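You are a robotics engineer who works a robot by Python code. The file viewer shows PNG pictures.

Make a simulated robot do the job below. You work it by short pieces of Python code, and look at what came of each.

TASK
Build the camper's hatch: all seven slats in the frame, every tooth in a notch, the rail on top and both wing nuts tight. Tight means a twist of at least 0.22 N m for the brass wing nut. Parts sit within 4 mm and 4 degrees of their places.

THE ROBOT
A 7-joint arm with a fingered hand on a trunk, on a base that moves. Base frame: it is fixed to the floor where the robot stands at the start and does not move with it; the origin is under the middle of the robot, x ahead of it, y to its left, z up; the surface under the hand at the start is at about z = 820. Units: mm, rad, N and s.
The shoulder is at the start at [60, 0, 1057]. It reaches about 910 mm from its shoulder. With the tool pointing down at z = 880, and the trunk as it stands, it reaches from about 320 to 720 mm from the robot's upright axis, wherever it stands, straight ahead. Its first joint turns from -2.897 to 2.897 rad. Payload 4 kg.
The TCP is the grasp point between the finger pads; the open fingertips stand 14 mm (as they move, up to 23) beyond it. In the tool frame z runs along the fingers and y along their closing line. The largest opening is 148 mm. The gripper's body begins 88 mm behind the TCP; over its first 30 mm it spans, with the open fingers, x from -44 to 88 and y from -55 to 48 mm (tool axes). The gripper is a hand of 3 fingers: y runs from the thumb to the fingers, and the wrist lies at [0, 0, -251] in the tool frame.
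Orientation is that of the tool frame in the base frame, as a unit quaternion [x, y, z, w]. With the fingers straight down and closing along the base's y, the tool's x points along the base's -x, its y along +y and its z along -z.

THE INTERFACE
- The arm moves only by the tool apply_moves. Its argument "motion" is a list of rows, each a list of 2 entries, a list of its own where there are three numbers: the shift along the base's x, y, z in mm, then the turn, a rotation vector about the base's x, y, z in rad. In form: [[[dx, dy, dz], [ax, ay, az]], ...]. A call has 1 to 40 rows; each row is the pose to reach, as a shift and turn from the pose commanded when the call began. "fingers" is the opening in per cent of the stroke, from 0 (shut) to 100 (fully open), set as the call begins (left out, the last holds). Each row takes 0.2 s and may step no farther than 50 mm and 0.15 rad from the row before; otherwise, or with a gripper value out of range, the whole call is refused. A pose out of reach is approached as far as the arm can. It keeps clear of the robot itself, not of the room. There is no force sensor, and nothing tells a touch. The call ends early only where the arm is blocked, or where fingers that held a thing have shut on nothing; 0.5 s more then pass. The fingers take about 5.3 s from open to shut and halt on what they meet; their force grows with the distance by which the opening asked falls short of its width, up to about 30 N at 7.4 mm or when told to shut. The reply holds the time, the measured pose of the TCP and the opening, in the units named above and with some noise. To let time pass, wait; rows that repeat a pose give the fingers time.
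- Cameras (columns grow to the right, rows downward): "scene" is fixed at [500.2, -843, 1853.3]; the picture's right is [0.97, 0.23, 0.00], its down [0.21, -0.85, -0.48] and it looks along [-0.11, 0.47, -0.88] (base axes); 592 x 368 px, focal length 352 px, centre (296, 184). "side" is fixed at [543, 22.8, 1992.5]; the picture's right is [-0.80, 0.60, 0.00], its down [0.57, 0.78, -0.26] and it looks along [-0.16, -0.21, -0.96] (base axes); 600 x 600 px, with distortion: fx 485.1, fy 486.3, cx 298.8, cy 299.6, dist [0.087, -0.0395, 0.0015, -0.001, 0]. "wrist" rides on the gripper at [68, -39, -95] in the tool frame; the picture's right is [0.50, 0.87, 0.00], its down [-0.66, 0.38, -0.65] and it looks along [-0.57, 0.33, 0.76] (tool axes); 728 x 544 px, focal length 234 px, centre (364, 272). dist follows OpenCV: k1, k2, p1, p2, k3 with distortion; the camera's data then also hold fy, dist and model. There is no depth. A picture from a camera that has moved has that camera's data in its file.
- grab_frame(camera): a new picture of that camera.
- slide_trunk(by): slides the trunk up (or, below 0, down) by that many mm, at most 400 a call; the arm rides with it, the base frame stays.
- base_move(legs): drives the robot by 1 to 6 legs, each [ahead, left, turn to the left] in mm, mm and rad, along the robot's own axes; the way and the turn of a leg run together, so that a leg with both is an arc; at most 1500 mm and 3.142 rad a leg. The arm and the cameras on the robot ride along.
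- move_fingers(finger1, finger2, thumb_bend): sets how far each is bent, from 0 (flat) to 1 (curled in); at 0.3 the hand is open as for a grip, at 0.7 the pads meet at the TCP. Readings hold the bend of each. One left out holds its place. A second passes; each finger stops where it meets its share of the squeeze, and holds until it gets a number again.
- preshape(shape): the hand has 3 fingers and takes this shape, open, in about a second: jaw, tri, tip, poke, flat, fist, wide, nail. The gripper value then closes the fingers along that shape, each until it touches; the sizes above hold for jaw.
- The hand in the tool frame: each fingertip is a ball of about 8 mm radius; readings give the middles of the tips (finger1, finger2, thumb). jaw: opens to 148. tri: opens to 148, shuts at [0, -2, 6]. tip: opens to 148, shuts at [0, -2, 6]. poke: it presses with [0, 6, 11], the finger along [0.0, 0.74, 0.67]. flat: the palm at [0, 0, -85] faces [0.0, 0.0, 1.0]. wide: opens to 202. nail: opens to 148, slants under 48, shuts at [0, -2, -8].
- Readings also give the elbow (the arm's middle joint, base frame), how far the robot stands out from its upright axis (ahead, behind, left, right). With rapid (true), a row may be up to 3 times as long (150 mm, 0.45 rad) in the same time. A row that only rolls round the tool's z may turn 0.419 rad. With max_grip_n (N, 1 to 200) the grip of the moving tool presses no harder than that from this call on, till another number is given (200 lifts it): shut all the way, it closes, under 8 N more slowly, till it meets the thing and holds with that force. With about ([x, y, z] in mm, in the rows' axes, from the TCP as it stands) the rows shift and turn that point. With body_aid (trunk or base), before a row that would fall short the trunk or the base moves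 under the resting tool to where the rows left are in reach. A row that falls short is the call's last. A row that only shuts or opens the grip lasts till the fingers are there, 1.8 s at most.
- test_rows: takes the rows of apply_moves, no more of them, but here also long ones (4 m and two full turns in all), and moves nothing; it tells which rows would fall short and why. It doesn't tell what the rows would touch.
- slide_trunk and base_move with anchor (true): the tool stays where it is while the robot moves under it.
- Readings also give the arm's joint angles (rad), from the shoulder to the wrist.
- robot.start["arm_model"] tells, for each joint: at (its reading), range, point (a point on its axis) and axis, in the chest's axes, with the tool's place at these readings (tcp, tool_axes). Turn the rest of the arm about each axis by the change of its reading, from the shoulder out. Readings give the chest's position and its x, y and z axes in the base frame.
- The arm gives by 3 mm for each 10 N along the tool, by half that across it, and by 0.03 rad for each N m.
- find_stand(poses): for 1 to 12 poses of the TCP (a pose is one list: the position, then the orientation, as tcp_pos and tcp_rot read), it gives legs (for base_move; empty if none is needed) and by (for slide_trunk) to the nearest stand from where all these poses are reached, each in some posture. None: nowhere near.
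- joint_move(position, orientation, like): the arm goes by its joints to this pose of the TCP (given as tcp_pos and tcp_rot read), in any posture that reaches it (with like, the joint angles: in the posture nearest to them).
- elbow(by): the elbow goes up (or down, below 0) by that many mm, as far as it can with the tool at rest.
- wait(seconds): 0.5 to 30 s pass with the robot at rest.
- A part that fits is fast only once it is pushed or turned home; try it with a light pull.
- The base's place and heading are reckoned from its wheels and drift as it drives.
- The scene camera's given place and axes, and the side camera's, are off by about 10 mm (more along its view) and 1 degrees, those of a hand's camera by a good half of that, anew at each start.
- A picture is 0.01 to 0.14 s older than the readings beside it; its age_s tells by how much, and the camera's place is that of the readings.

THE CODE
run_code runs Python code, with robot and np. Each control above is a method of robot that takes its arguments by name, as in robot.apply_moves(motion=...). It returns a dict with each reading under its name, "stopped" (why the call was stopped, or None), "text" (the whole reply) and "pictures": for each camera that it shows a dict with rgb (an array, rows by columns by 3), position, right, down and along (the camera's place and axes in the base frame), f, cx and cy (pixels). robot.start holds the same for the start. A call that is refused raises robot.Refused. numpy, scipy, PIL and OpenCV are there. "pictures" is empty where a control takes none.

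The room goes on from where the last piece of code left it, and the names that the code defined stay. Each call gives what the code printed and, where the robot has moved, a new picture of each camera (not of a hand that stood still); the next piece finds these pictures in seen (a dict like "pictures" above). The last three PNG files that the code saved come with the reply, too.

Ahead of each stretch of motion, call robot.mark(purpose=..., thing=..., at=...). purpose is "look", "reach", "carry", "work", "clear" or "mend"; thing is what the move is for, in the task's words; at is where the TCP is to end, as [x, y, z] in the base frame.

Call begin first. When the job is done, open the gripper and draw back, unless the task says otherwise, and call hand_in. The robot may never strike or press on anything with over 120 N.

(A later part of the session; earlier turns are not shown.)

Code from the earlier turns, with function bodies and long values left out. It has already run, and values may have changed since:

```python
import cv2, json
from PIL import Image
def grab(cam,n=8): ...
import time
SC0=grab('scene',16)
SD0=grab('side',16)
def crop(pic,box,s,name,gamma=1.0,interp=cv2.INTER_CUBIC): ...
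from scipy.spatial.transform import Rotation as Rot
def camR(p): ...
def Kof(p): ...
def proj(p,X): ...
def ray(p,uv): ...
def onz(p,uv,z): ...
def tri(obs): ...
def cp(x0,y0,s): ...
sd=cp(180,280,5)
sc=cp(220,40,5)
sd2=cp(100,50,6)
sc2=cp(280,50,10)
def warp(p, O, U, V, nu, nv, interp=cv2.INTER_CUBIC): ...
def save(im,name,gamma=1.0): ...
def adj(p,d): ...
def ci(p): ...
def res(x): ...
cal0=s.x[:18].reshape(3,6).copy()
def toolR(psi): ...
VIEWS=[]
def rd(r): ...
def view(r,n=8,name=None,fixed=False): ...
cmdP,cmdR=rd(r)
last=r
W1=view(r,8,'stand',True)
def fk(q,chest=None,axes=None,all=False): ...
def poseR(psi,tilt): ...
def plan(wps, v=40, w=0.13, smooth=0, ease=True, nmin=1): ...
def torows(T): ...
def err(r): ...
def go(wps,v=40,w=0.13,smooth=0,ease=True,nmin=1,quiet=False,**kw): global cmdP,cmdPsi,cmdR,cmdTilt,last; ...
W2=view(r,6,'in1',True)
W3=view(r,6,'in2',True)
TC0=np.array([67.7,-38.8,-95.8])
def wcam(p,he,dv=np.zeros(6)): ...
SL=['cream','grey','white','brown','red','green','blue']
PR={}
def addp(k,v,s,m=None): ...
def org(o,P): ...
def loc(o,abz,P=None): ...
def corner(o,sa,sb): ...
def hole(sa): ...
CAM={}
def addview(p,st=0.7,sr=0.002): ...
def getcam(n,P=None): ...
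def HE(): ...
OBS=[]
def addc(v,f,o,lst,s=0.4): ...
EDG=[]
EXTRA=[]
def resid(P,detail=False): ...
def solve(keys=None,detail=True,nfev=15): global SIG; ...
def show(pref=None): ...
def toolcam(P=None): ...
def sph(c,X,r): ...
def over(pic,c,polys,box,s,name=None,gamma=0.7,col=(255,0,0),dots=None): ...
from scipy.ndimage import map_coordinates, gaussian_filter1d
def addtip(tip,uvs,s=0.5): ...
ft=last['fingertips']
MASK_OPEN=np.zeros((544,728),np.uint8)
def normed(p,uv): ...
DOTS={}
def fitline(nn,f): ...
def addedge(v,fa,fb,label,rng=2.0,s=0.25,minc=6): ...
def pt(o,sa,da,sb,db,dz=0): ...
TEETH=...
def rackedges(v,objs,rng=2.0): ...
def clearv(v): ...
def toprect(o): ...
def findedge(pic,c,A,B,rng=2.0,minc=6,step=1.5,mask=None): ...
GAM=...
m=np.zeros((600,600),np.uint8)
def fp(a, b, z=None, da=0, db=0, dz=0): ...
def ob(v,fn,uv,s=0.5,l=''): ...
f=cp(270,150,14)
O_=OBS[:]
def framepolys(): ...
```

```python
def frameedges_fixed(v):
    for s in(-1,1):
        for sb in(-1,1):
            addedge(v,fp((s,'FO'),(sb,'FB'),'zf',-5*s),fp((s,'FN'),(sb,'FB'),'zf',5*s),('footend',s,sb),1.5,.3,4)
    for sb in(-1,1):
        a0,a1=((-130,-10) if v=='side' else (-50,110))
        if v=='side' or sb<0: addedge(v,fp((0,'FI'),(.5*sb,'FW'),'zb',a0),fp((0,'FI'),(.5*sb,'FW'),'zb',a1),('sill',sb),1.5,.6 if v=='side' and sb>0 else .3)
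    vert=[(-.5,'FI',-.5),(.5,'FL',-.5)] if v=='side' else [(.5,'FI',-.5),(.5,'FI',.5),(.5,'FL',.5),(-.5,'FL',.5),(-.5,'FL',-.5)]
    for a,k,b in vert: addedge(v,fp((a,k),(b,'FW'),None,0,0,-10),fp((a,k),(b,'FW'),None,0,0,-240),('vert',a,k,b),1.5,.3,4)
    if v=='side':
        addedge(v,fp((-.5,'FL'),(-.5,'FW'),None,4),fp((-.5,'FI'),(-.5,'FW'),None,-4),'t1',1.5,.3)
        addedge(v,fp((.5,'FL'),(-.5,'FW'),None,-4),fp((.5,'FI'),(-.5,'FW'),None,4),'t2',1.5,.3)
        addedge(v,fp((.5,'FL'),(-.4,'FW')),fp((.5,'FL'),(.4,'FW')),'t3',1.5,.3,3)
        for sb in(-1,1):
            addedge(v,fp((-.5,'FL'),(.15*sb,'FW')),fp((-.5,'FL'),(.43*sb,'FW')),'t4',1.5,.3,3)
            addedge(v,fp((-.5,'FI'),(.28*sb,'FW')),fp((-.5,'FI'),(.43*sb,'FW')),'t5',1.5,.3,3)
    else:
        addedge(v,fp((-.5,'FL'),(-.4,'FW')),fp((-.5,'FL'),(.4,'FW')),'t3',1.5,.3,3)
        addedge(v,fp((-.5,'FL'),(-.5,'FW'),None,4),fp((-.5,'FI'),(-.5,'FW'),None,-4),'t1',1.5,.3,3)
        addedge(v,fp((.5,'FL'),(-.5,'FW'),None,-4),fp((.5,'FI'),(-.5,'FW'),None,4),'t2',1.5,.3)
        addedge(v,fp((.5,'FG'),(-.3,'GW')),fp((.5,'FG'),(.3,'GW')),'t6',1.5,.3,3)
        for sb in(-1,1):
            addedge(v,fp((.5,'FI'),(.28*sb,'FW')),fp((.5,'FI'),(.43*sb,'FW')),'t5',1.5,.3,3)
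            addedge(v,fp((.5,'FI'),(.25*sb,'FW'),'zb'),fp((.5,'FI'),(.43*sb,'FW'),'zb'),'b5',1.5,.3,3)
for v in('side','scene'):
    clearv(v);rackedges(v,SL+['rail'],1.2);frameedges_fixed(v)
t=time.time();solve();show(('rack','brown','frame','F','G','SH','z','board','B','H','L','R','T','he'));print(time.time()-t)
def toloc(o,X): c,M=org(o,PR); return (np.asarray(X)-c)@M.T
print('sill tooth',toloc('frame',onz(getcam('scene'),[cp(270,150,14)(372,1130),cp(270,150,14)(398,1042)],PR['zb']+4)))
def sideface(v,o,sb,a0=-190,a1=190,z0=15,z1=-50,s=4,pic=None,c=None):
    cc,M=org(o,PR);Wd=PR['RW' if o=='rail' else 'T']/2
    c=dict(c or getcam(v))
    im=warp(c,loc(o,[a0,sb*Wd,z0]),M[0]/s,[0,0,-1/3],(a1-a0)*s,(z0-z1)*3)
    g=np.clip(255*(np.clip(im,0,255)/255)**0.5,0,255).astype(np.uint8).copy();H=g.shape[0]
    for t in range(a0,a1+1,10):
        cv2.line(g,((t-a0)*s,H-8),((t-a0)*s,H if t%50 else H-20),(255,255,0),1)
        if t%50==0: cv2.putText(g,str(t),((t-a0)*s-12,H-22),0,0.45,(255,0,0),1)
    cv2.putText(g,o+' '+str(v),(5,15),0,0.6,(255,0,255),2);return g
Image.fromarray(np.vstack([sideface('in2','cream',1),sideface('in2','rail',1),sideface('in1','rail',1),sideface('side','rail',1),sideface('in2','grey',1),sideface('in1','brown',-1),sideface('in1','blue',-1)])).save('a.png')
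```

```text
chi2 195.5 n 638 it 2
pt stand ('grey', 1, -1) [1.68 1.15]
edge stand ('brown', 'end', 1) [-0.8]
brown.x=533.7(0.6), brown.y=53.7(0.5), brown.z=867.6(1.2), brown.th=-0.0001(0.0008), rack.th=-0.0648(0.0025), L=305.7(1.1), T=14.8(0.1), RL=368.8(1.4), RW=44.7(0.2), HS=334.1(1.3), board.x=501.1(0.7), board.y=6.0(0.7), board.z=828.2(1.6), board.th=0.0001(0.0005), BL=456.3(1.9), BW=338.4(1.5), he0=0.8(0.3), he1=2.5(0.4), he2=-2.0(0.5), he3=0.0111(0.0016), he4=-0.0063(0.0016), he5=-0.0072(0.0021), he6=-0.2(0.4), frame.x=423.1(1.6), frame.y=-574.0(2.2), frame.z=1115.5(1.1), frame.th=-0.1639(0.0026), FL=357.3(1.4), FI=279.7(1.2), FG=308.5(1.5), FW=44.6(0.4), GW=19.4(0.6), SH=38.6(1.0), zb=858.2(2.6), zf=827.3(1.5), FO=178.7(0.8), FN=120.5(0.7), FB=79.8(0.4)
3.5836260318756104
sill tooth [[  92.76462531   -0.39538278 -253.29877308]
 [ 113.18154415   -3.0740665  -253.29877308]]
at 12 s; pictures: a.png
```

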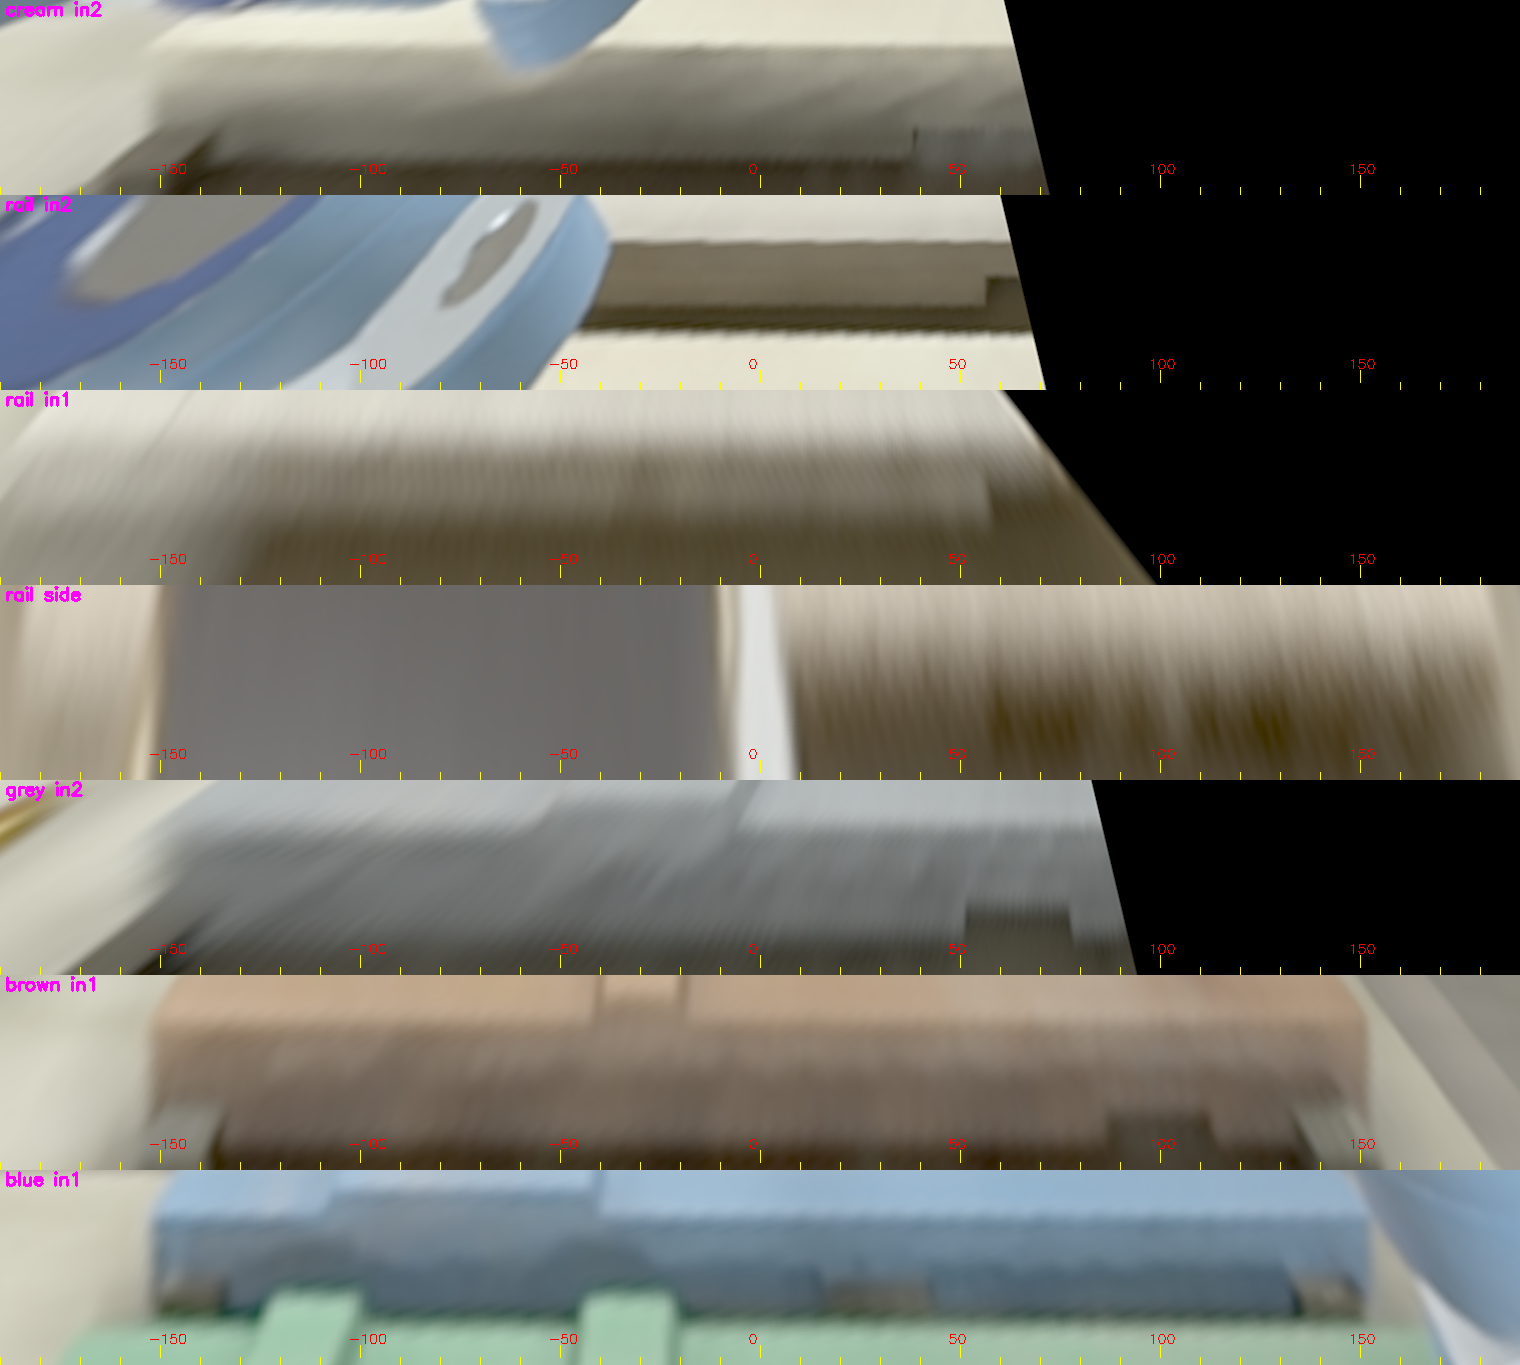

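```python
psiP=-np.pi/2+PR['rack.th']
g=loc('brown',[0,5.3,0]);print(g)
r=go([([g[0],g[1],903],psiP)],nmin=18,fingers=22)
W4=view(r,6,'in3',True);print(r['text'])
crop(W4,(0,0,728,544),2,'a.png',0.7)
crop(W4['SC'],(320,10,420,130),10,'b.png',0.7)
```

```text
[538.96397623  53.34901111 867.61373618]
18 rows t 16.0 tcp [539.4, 54.0, 904.6] err [0.4 0.7 1.6] [ 0.0015  0.0014 -0.0031] open 31.5 tips [[20.5, 12.6, 6.4], [-21.1, 12.3, 6.1], [-0.2, -24.0, 6.0]] q [-0.429, 0.845, 0.274, 1.492, -0.271, 0.841, 0.864] elbow [347.9, -129.6, 1343.9] chest [41.1, -253.4, 1147.0]
time: 16.0
tcp_pos: [539.4, 54.0, 904.6]
tcp_rot: [0.731, 0.683, 0.0, -0.001]
opening: 31.5
shape: jaw
bend: [0.61, 0.61, 0.62]
fingertips: [[20.5, 12.6, 6.4], [-21.1, 12.3, 6.1], [-0.2, -24.0, 6.0]]
joint angles: [-0.429, 0.845, 0.274, 1.492, -0.271, 0.841, 0.864]
elbow: [347.9, -129.6, 1343.9]
joints allow a turn about the tool's z of: [2.967, -4.363]
trunk travel left (down, up): [-582.0, 8.0]
robot x, y, heading: [43.3, -254.5, -0.003]
stands out: [555.0, 315.0, 404.0, 314.0]
chest position: [41.1, -253.4, 1147.0]
chest axes: [[1.0, -0.0014, -0.0001], [0.0014, 1.0, -0.0002], [0.0001, 0.0002, 1.0]]
at 16 s; pictures: scene, wrist, side, a.png, b.png
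```

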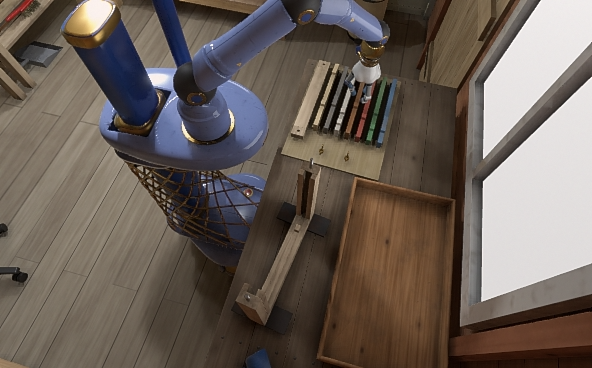

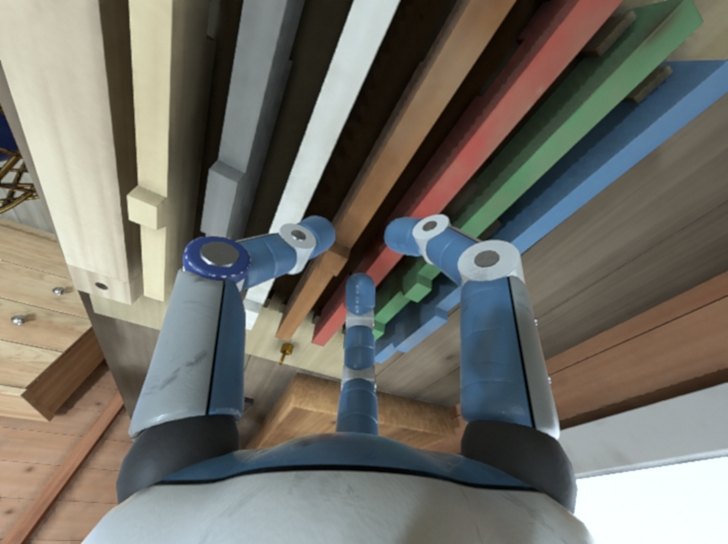

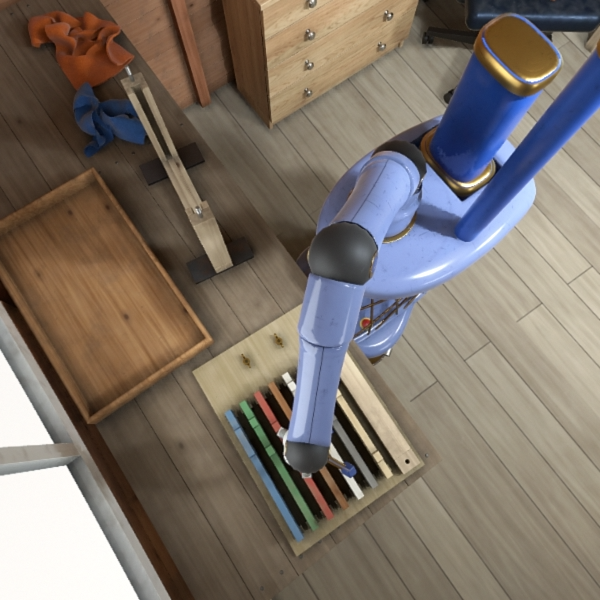

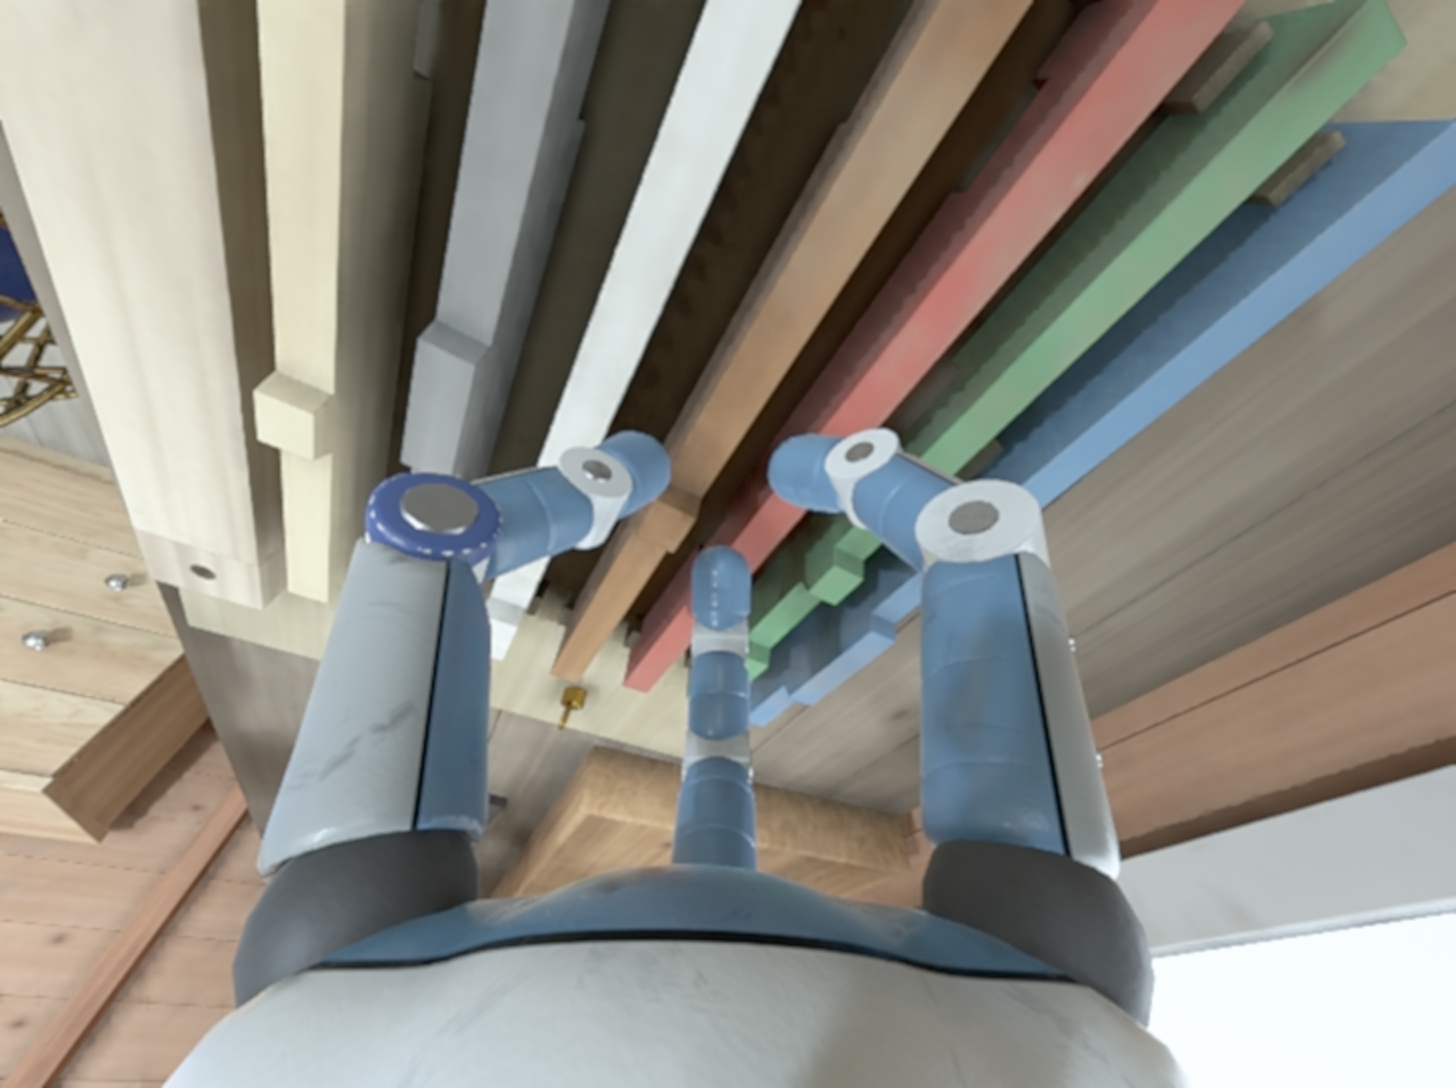

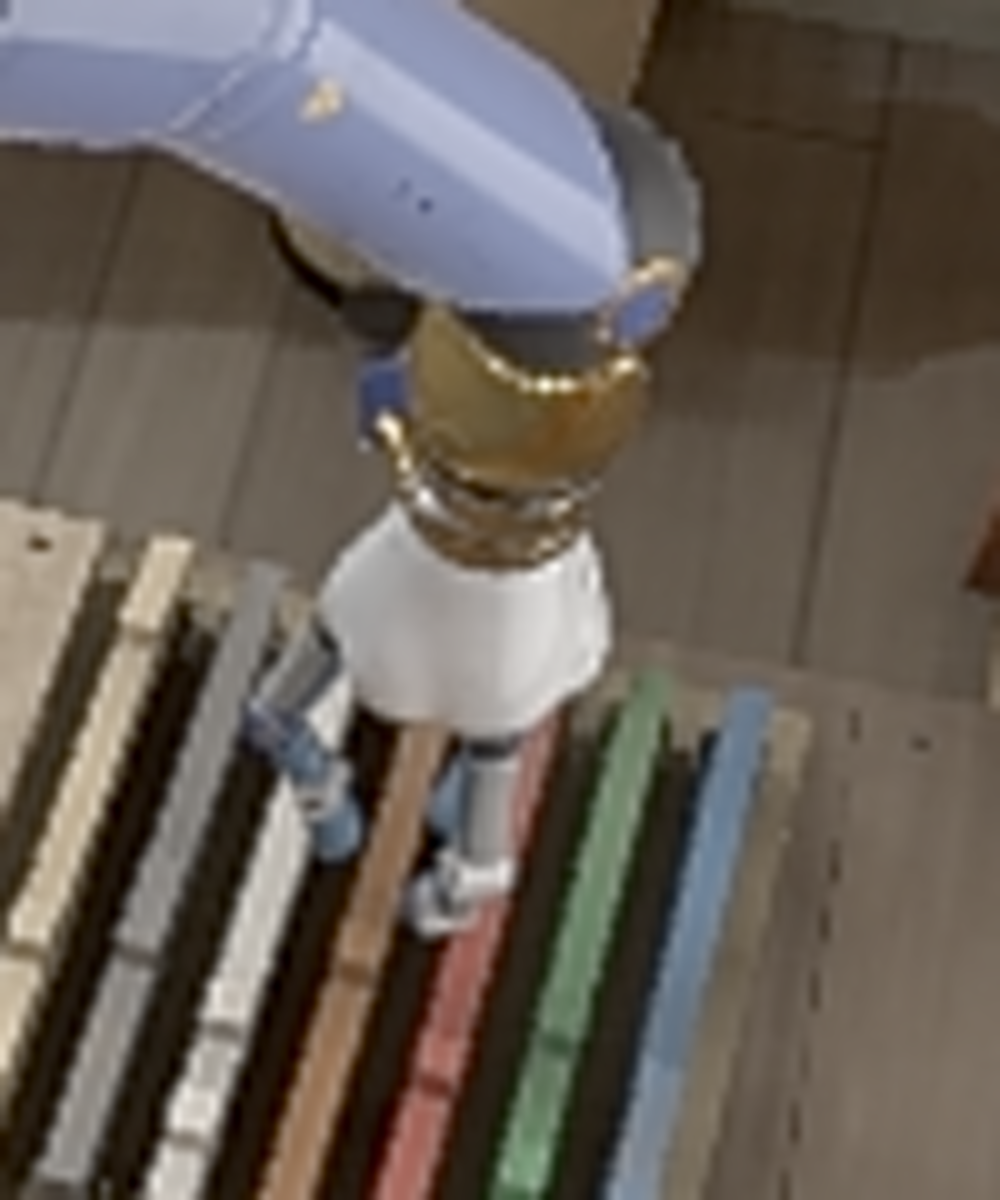

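```python
def onplane(c,uv,n,d):
    D=ray(c,uv);t=(d-c['position']@n)/(D@n);return (c['position']+D*t[:,None]).squeeze()
tc=toolcam()
for off in(9,10,11,12):
    print(off,'thumb',onplane(tc,[(298.5,235),(220,253),(180.5,185),(161,248)],np.array([1.,0,0]),off)[:,1:].round(1).tolist())
    X=onplane(tc,[(430,225.5),(486.5,259),(535,189),(551.5,254)],np.array([.5,-.866,0]),off)
    print(off,'f1',np.c_[X@[.866,.5,0],X[:,2]].round(1).tolist())
MASK_N=np.zeros((544,728),np.uint8)
cv2.fillPoly(MASK_N,[np.array([(178,250),(195,232),(270,228),(310,210),(335,212),(342,240),(308,278),(250,297),(250,430),(332,428),(340,275),(360,266),(380,275),(384,428),(455,432),(455,290),(420,264),(385,255),(378,230),(395,212),(445,208),(485,235),(520,240),(565,430),(582,490),(620,544),(80,544),(112,480),(125,425)],np.int32)],1)
W4['mask']=MASK_N;addview(W4);rackedges('in3',SL+['rail'],3)
solve([k for k in PR if k.startswith('in3')]);clearv('in3');rackedges('in3',SL+['rail'],1.2);ob('in3',hole(-1),(101.3,285.7),.4,'hA')
solve();show(('in','rack','brown','white','red','frame','L','T','he','H'))
tc=toolcam()
over(W4,tc,[sph(tc,np.array(t),9) for t in last['fingertips']],(260,190,460,330),7,'a.png');
```

```text
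9 thumb [[-34.5, -14.2], [-53.6, -40.3], [-77.3, -16.8], [-65.8, -46.6]]
9 f1 [[39.7, -9.6], [51.5, -40.2], [76.7, -15.9], [65.6, -46.9]]
10 thumb [[-34.5, -15.6], [-53.3, -41.3], [-76.6, -18.1], [-65.3, -47.5]]
10 f1 [[39.8, -11.2], [51.3, -41.2], [76.1, -17.3], [65.2, -47.8]]
11 thumb [[-34.5, -17.0], [-53.0, -42.3], [-75.9, -19.5], [-64.8, -48.3]]
11 f1 [[39.8, -12.7], [51.1, -42.2], [75.4, -18.8], [64.8, -48.7]]
12 thumb [[-34.6, -18.5], [-52.7, -43.2], [-75.2, -20.9], [-64.3, -49.2]]
12 f1 [[39.8, -14.3], [50.9, -43.2], [74.8, -20.2], [64.3, -49.6]]
chi2 206.3 n 691 it 4
pt stand ('grey', 1, -1) [1.68 1.15]
edge stand ('brown', 'end', 1) [-0.8]
chi2 210.9 n 693 it 1
pt stand ('grey', 1, -1) [1.67 1.15]
edge stand ('brown', 'end', 1) [-0.8]
white.x=495.8(0.5), white.y=56.0(0.5), white.z=868.5(0.9), white.th=-0.0003(0.0009), brown.x=533.6(0.5), brown.y=53.8(0.5), brown.z=868.2(0.9), brown.th=-0.0001(0.0008), red.x=571.3(0.5), red.y=51.4(0.5), red.z=862.1(1.0), red.th=-0.0002(0.0008), rack.th=-0.0647(0.0024), L=305.3(0.9), T=14.7(0.1), HS=333.2(1.1), he0=0.7(0.3), he1=2.5(0.3), he2=-2.1(0.5), he3=0.0111(0.0015), he4=-0.0056(0.0013), he5=-0.0074(0.0021), he6=-0.1(0.4), in1.d0=0.1(0.4), in1.d1=-0.0(0.4), in1.d2=0.3(0.4), in1.d3=0.0001(0.0014), in1.d4=0.0007(0.0013), in1.d5=-0.0006(0.0010), in2.d0=-0.1(0.4), in2.d1=0.4(0.5), in2.d2=0.2(0.4), in2.d3=0.0003(0.0013), in2.d4=0.0017(0.0013), in2.d5=-0.0005(0.0011), frame.x=423.2(1.5), frame.y=-572.9(1.9), frame.z=1115.8(1.0), frame.th=-0.1639(0.0025), in3.d0=-0.2(0.4), in3.d1=-0.2(0.4), in3.d2=-0.5(0.5), in3.d3=0.0012(0.0012), in3.d4=-0.0003(0.0013), in3.d5=0.0002(0.0011)
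at 16 s; pictures: a.png
```

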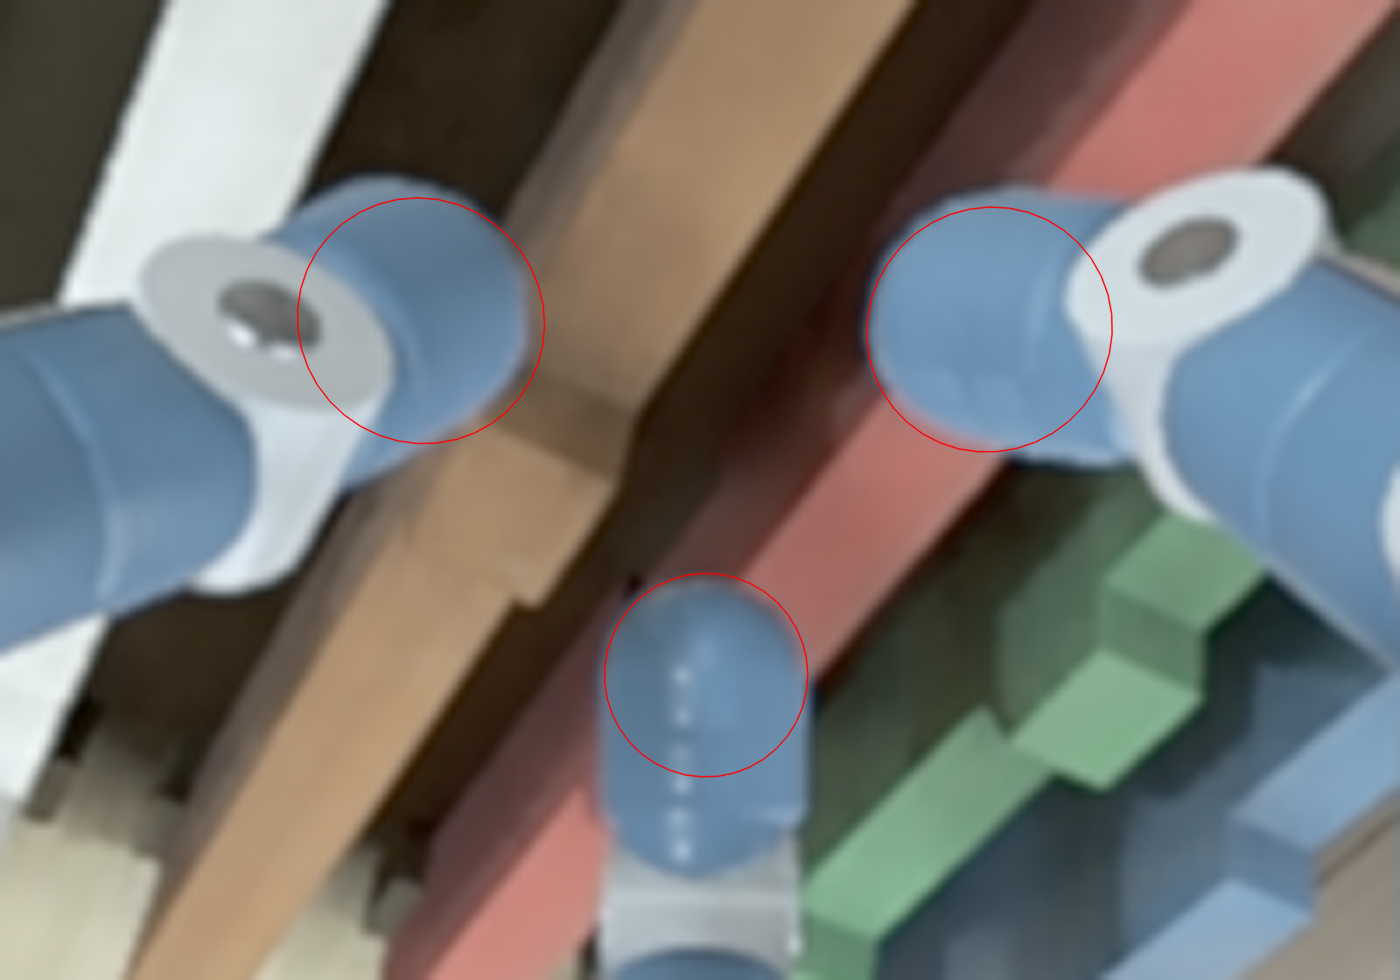

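```python
E=np.array([0.2,0.6,1.2])
g=loc('brown',[0,6.8,-1.8])-E
r=go([(g,psiP+0.002)],v=14)
g=loc('brown',[0,5.5,-1.8])-E
r=go([(g,None)],nmin=6,fingers=0,max_grip_n=18)
W5=view(r,4,'grip1');print(r['text'])
crop(W5,(150,100,550,400),3.5,'a.png',0.7)
```

```text
5 rows t 17.4 tcp [540.9, 52.6, 865.4] err [ 0.7 -0.1  0.2] [0.0001 0.0028 0.0019] open 31.4 tips [[20.5, 12.6, 6.4], [-21.1, 12.3, 6.1], [-0.2, -24.0, 6.0]] q [-0.424, 0.925, 0.279, 1.482, -0.316, 0.78, 0.881] elbow [360.7, -126.5, 1320.3] chest [41.4, -250.6, 1147.1]
6 rows t 20.5 tcp [538.8, 54.2, 865.3] err [-0.1  1.4  0.1] [0.     0.     0.0047] open 16.6 tips [[2.1, 5.6, 4.1], [-8.1, 6.0, 1.4], [0.0, -19.4, 5.7]] q [-0.428, 0.923, 0.278, 1.485, -0.316, 0.778, 0.883] elbow [361.4, -124.7, 1322.7] chest [41.4, -250.6, 1147.1]
time: 20.5
tcp_pos: [538.8, 54.2, 865.3]
tcp_rot: [0.727, 0.686, 0.0, 0.0]
opening: 16.6
shape: jaw
bend: [0.72, 0.7, 0.64]
fingertips: [[2.1, 5.6, 4.1], [-8.1, 6.0, 1.4], [0.0, -19.4, 5.7]]
joint angles: [-0.428, 0.923, 0.278, 1.485, -0.316, 0.778, 0.883]
elbow: [361.4, -124.7, 1322.7]
joints allow a turn about the tool's z of: [2.967, -4.363]
trunk travel left (down, up): [-582.0, 8.0]
robot x, y, heading: [43.3, -254.5, -0.003]
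stands out: [555.0, 315.0, 404.0, 314.0]
chest position: [41.4, -250.6, 1147.1]
chest axes: [[1.0, -0.0014, -0.0002], [0.0014, 1.0, -0.0002], [0.0002, 0.0002, 1.0]]
at 21 s; pictures: scene, wrist, side, a.png
```

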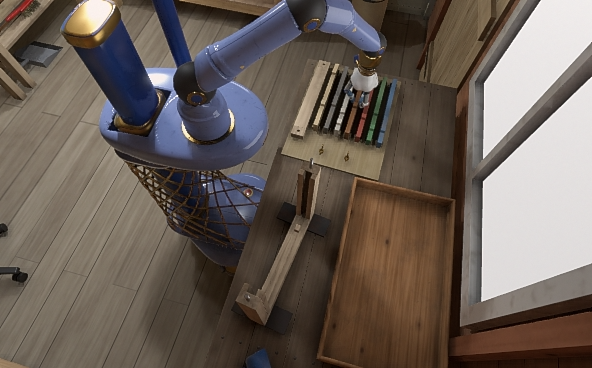

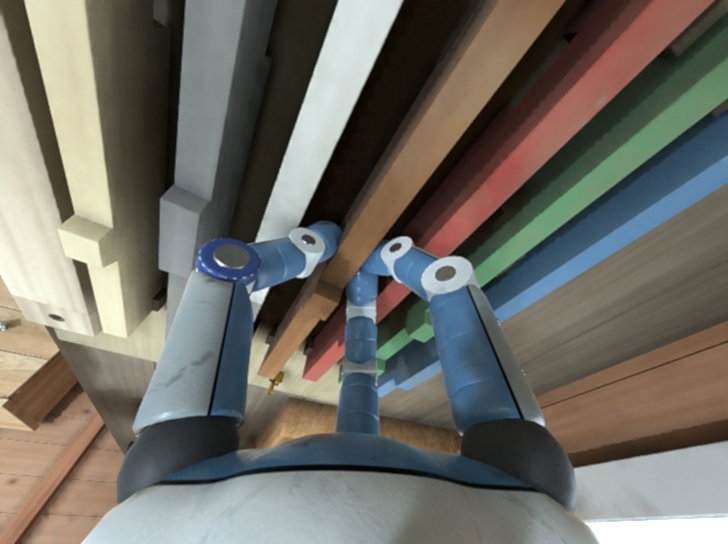

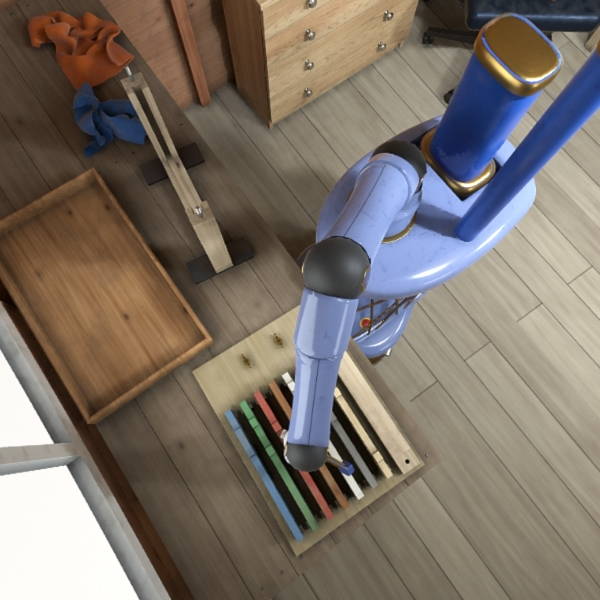

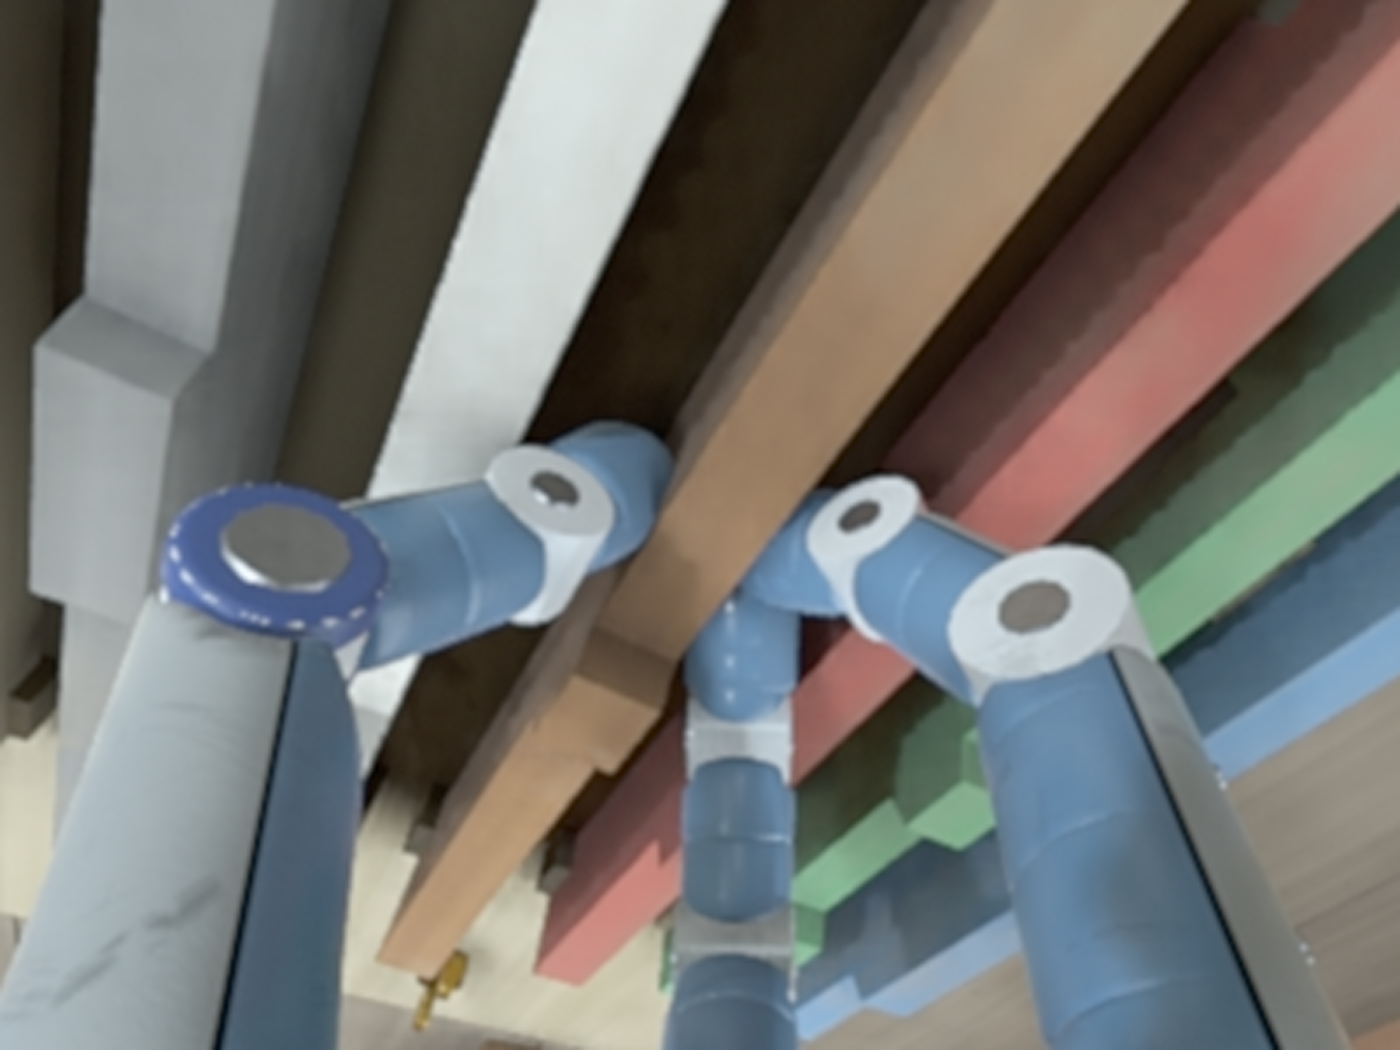

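```python
MASK_G=np.zeros((544,728),np.uint8)
cv2.fillPoly(MASK_G,[np.array([(190,250),(210,233),(285,226),(322,216),(346,222),(345,250),(312,285),(258,298),(256,430),(332,428),(341,280),(358,258),(385,232),(415,232),(470,252),(490,285),(565,430),(582,490),(620,544),(80,544),(112,480),(125,425)],np.int32)],1)
W5['mask']=MASK_G;addview(W5,2,0.004)
oth=[o for o in SL if o!='brown']+['rail']
for rng in(4,1.5):
    clearv('grip1');rackedges('grip1',oth,rng);solve([k for k in PR if k.startswith('grip1')],detail=rng<2)
show('grip1')
c=getcam('grip1')
over(W5,c,[toprect(o) for o in SL+['rail']],(0,0,728,420),2.4,'a.png')
def toolpose(v):
    p=CAM[v];t,R=rd(p['r']);d=np.array([PR['%s.d%d'%(v,i)] for i in range(6)]);return t+d[:3],Rot.from_rotvec(d[3:])*R
t,R=toolpose('grip1');print(R.inv().apply(toprect('brown')-t).round(1))
for p in VIEWS:
    rr=p['r'];T,RT=fk(rr['joint angles'],rr['chest position'],rr['chest axes']);t,R=rd(rr)
    print(p['name'],'fk-tcp',(T-t).round(1),'cam-tcp',(p['position']-t-R.apply(TC0)).round(1),rr['chest position'])
```

```text
chi2 220.5 n 735 it 4
chi2 220.5 n 735 it 0
pt stand ('grey', 1, -1) [1.67 1.15]
edge stand ('brown', 'end', 1) [-0.8]
grip1.d0=0.5(0.0), grip1.d1=0.0(0.3), grip1.d2=0.2(0.0), grip1.d3=0.0009(0.0004), grip1.d4=0.0017(0.0004), grip1.d5=0.0000(0.0003)
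[[-153.3  -14.1   -2.8]
 [-153.4    0.6   -2.8]
 [ 151.8    2.7   -2.6]
 [ 151.9  -12.    -2.6]
 [-153.3  -14.1   -2.8]]
stand fk-tcp [-0.3 -0.1  2. ] cam-tcp [ 0.7 -0.  -0.2] [41.0, -253.3, 1147.0]
in1 fk-tcp [-0.6 -0.6  1.5] cam-tcp [0.7 0.5 0.2] [41.2, -253.4, 1147.0]
in2 fk-tcp [-0.4 -0.3  1.1] cam-tcp [0.2 0.5 0.8] [41.0, -253.4, 1147.0]
in3 fk-tcp [-0.3 -1.3 -0. ] cam-tcp [ 1.3 -1.1 -1.2] [41.1, -253.4, 1147.0]
grip1 fk-tcp [0.7 1.6 0.4] cam-tcp [ 0.6 -0.3 -0.3] [41.4, -250.6, 1147.1]
at 21 s; pictures: a.png
```

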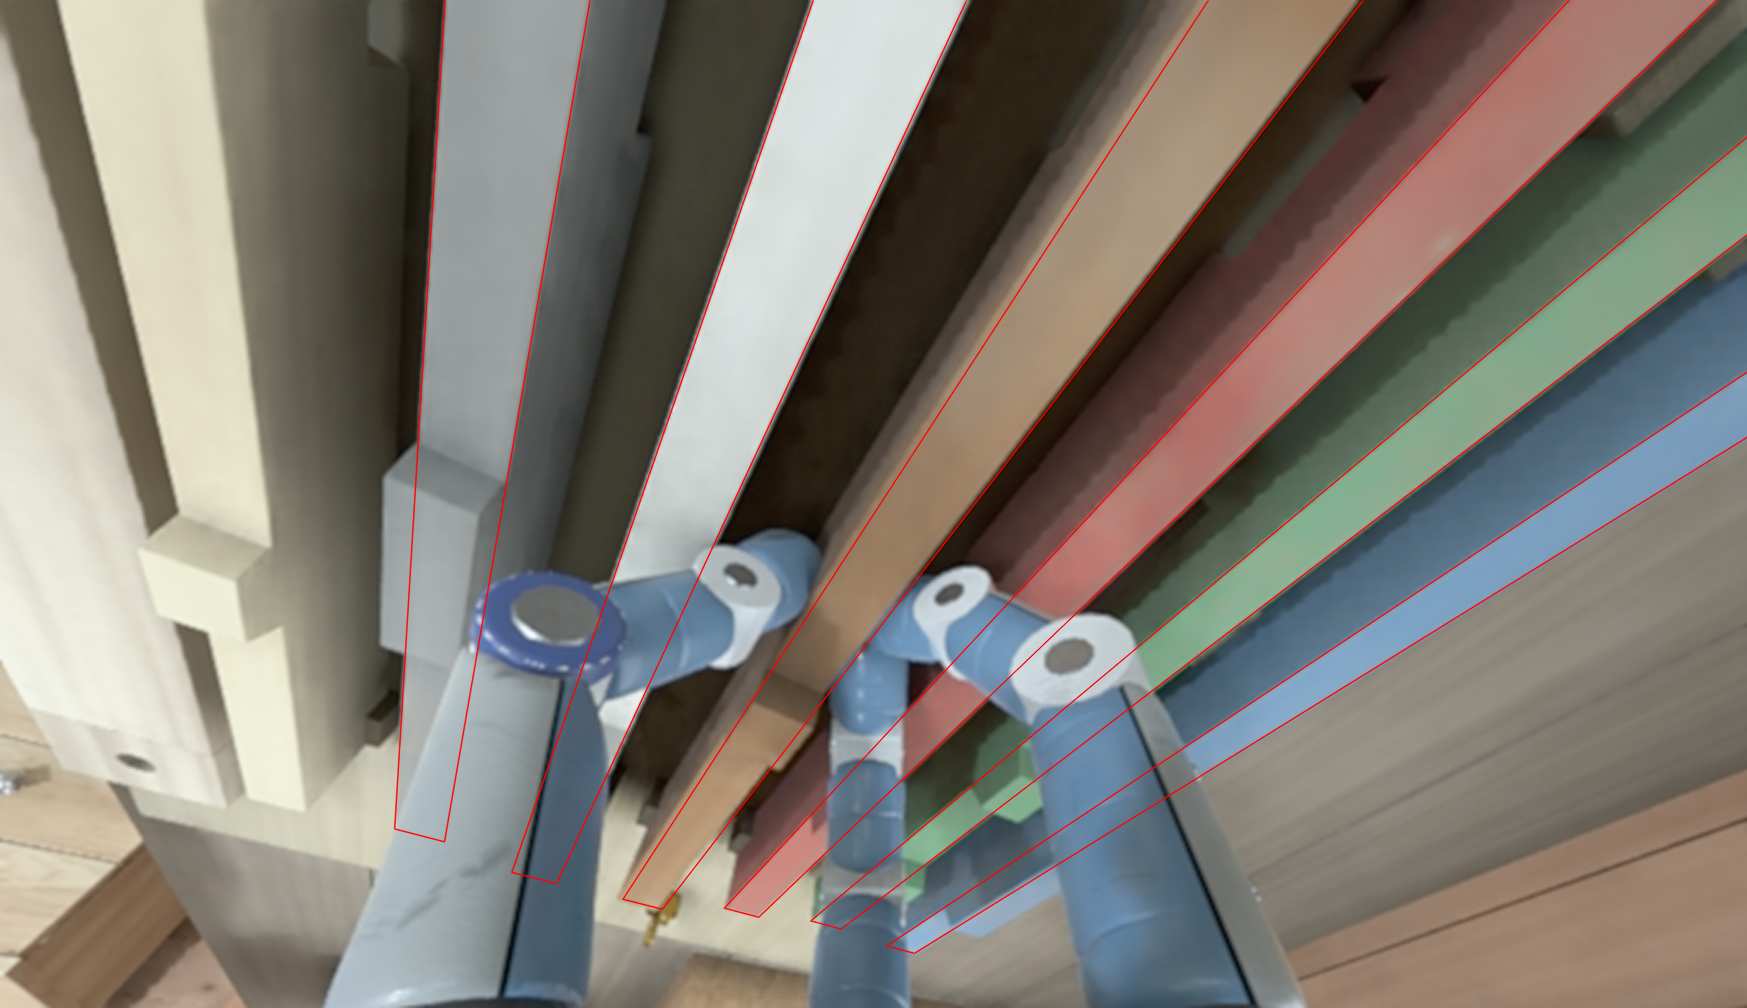

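```python
robot.mark(purpose='mend',thing='brown slat (wider three-point grip)',at=cmdP.tolist())
def mf(**kw):
    global last
    r=robot.move_fingers(**kw);last=r
    print('t',r['time'],'tcp',r['tcp_pos'],'err',*err(r),'open',r['opening'],'bend',r['bend'],'tips',r['fingertips'],r['stopped'] or '');return r
r=mf(finger1=0.61,finger2=0.61,thumb_bend=0.625)
Wa=view(r,2,'tmp')
r=mf(finger1=0.655,finger2=0.655,thumb_bend=0.67)
W6=view(r,3,'grip1b');print(r['text'])
pl=[toprect(o) for o in SL]
Image.fromarray(np.hstack([over(p,getcam('grip1'),pl,(230,130,480,400),3.6) for p in(Wa,W6)])).save('a.png')
```

```text
t 21.5 tcp [538.6, 54.2, 865.4] err [-0.3  1.4  0.2] [0.0001 0.0028 0.0034] open 23.6 bend [0.64, 0.61, 0.62] tips [[15.2, 13.2, 5.4], [-21.5, 12.3, 5.8], [-0.5, -22.7, 6.7]] 
t 22.9 tcp [537.1, 53.4, 865.2] err [-1.8  0.6 -0. ] [0.0001 0.0028 0.0034] open 14.7 bend [0.65, 0.65, 0.67] tips [[15.9, 9.7, 5.7], [-15.2, 9.7, 7.4], [0.2, -16.6, 6.7]] 
time: 22.9
tcp_pos: [537.1, 53.4, 865.2]
tcp_rot: [0.728, 0.686, -0.001, -0.001]
opening: 14.7
shape: fingers
bend: [0.65, 0.65, 0.67]
fingertips: [[15.9, 9.7, 5.7], [-15.2, 9.7, 7.4], [0.2, -16.6, 6.7]]
joint angles: [-0.428, 0.923, 0.279, 1.485, -0.314, 0.78, 0.885]
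elbow: [361.4, -124.7, 1322.7]
trunk travel left (down, up): [-582.0, 8.0]
robot x, y, heading: [43.3, -254.5, -0.003]
stands out: [555.0, 315.0, 404.0, 314.0]
chest position: [41.1, -250.5, 1147.1]
chest axes: [[1.0, -0.0014, 0.0001], [0.0014, 1.0, -0.0002], [-0.0001, 0.0002, 1.0]]
at 23 s; pictures: scene, wrist, side, a.png
```

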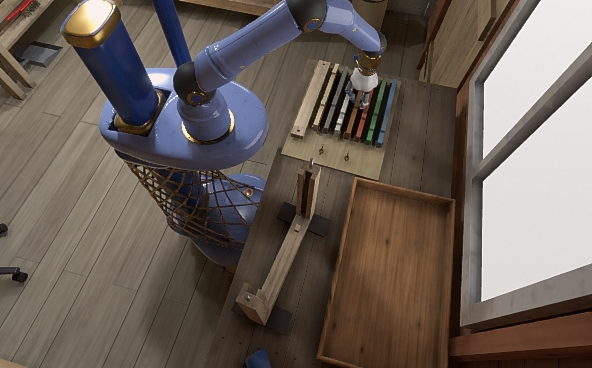

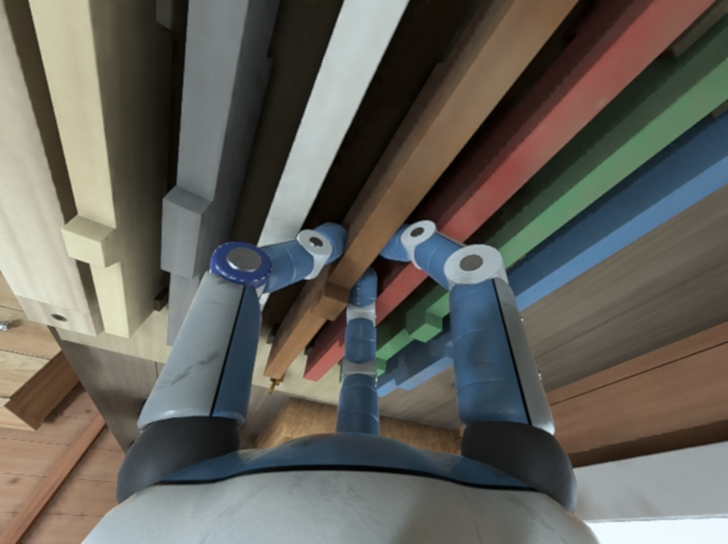

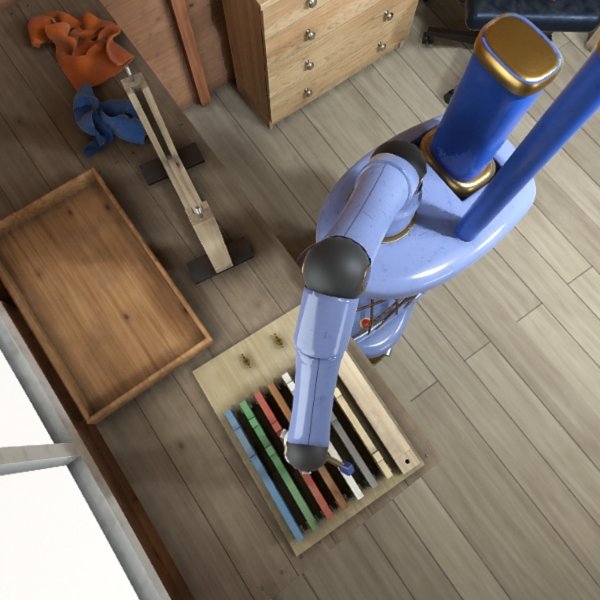

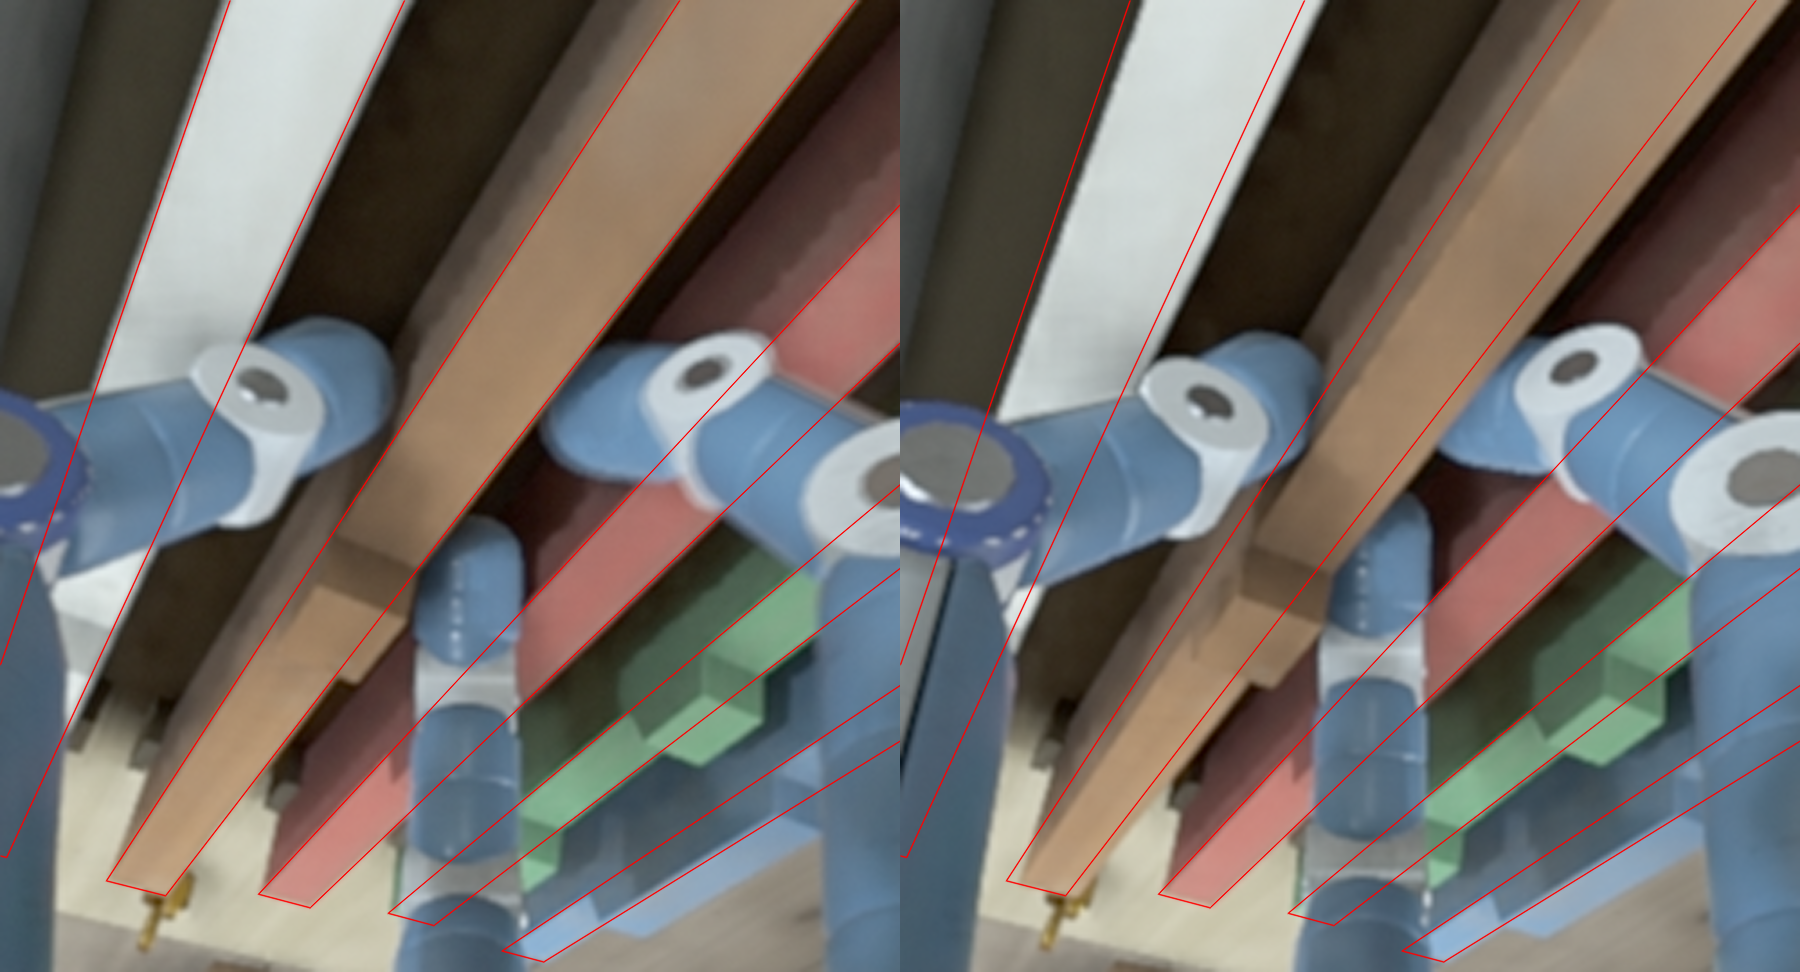

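```python
robot.mark(purpose='carry',thing='brown slat',at=[426,-573,896])
bdir=org('brown',PR)[1][1]
g=cmdP-2.3*bdir
r=go([(g+[0,0,4],None),(g+[0,0,75],None)],v=14)
W7=view(r,4,'lift1')
crop(W7,(150,0,650,420),3.2,'a.png',0.7)
```

```text
8 rows t 24.9 tcp [535.9, 52.2, 942.0] err [-0.7 -0.8  1.8] [0.0015 0.0014 0.0034] open 14.7 tips [[15.9, 9.7, 5.7], [-15.2, 9.7, 7.4], [0.2, -16.6, 6.7]] q [-0.408, 0.778, 0.307, 1.494, -0.269, 0.911, 0.857] elbow [335.1, -140.1, 1363.6] chest [41.4, -250.6, 1147.1]
at 25 s; pictures: scene, wrist, side, a.png
```

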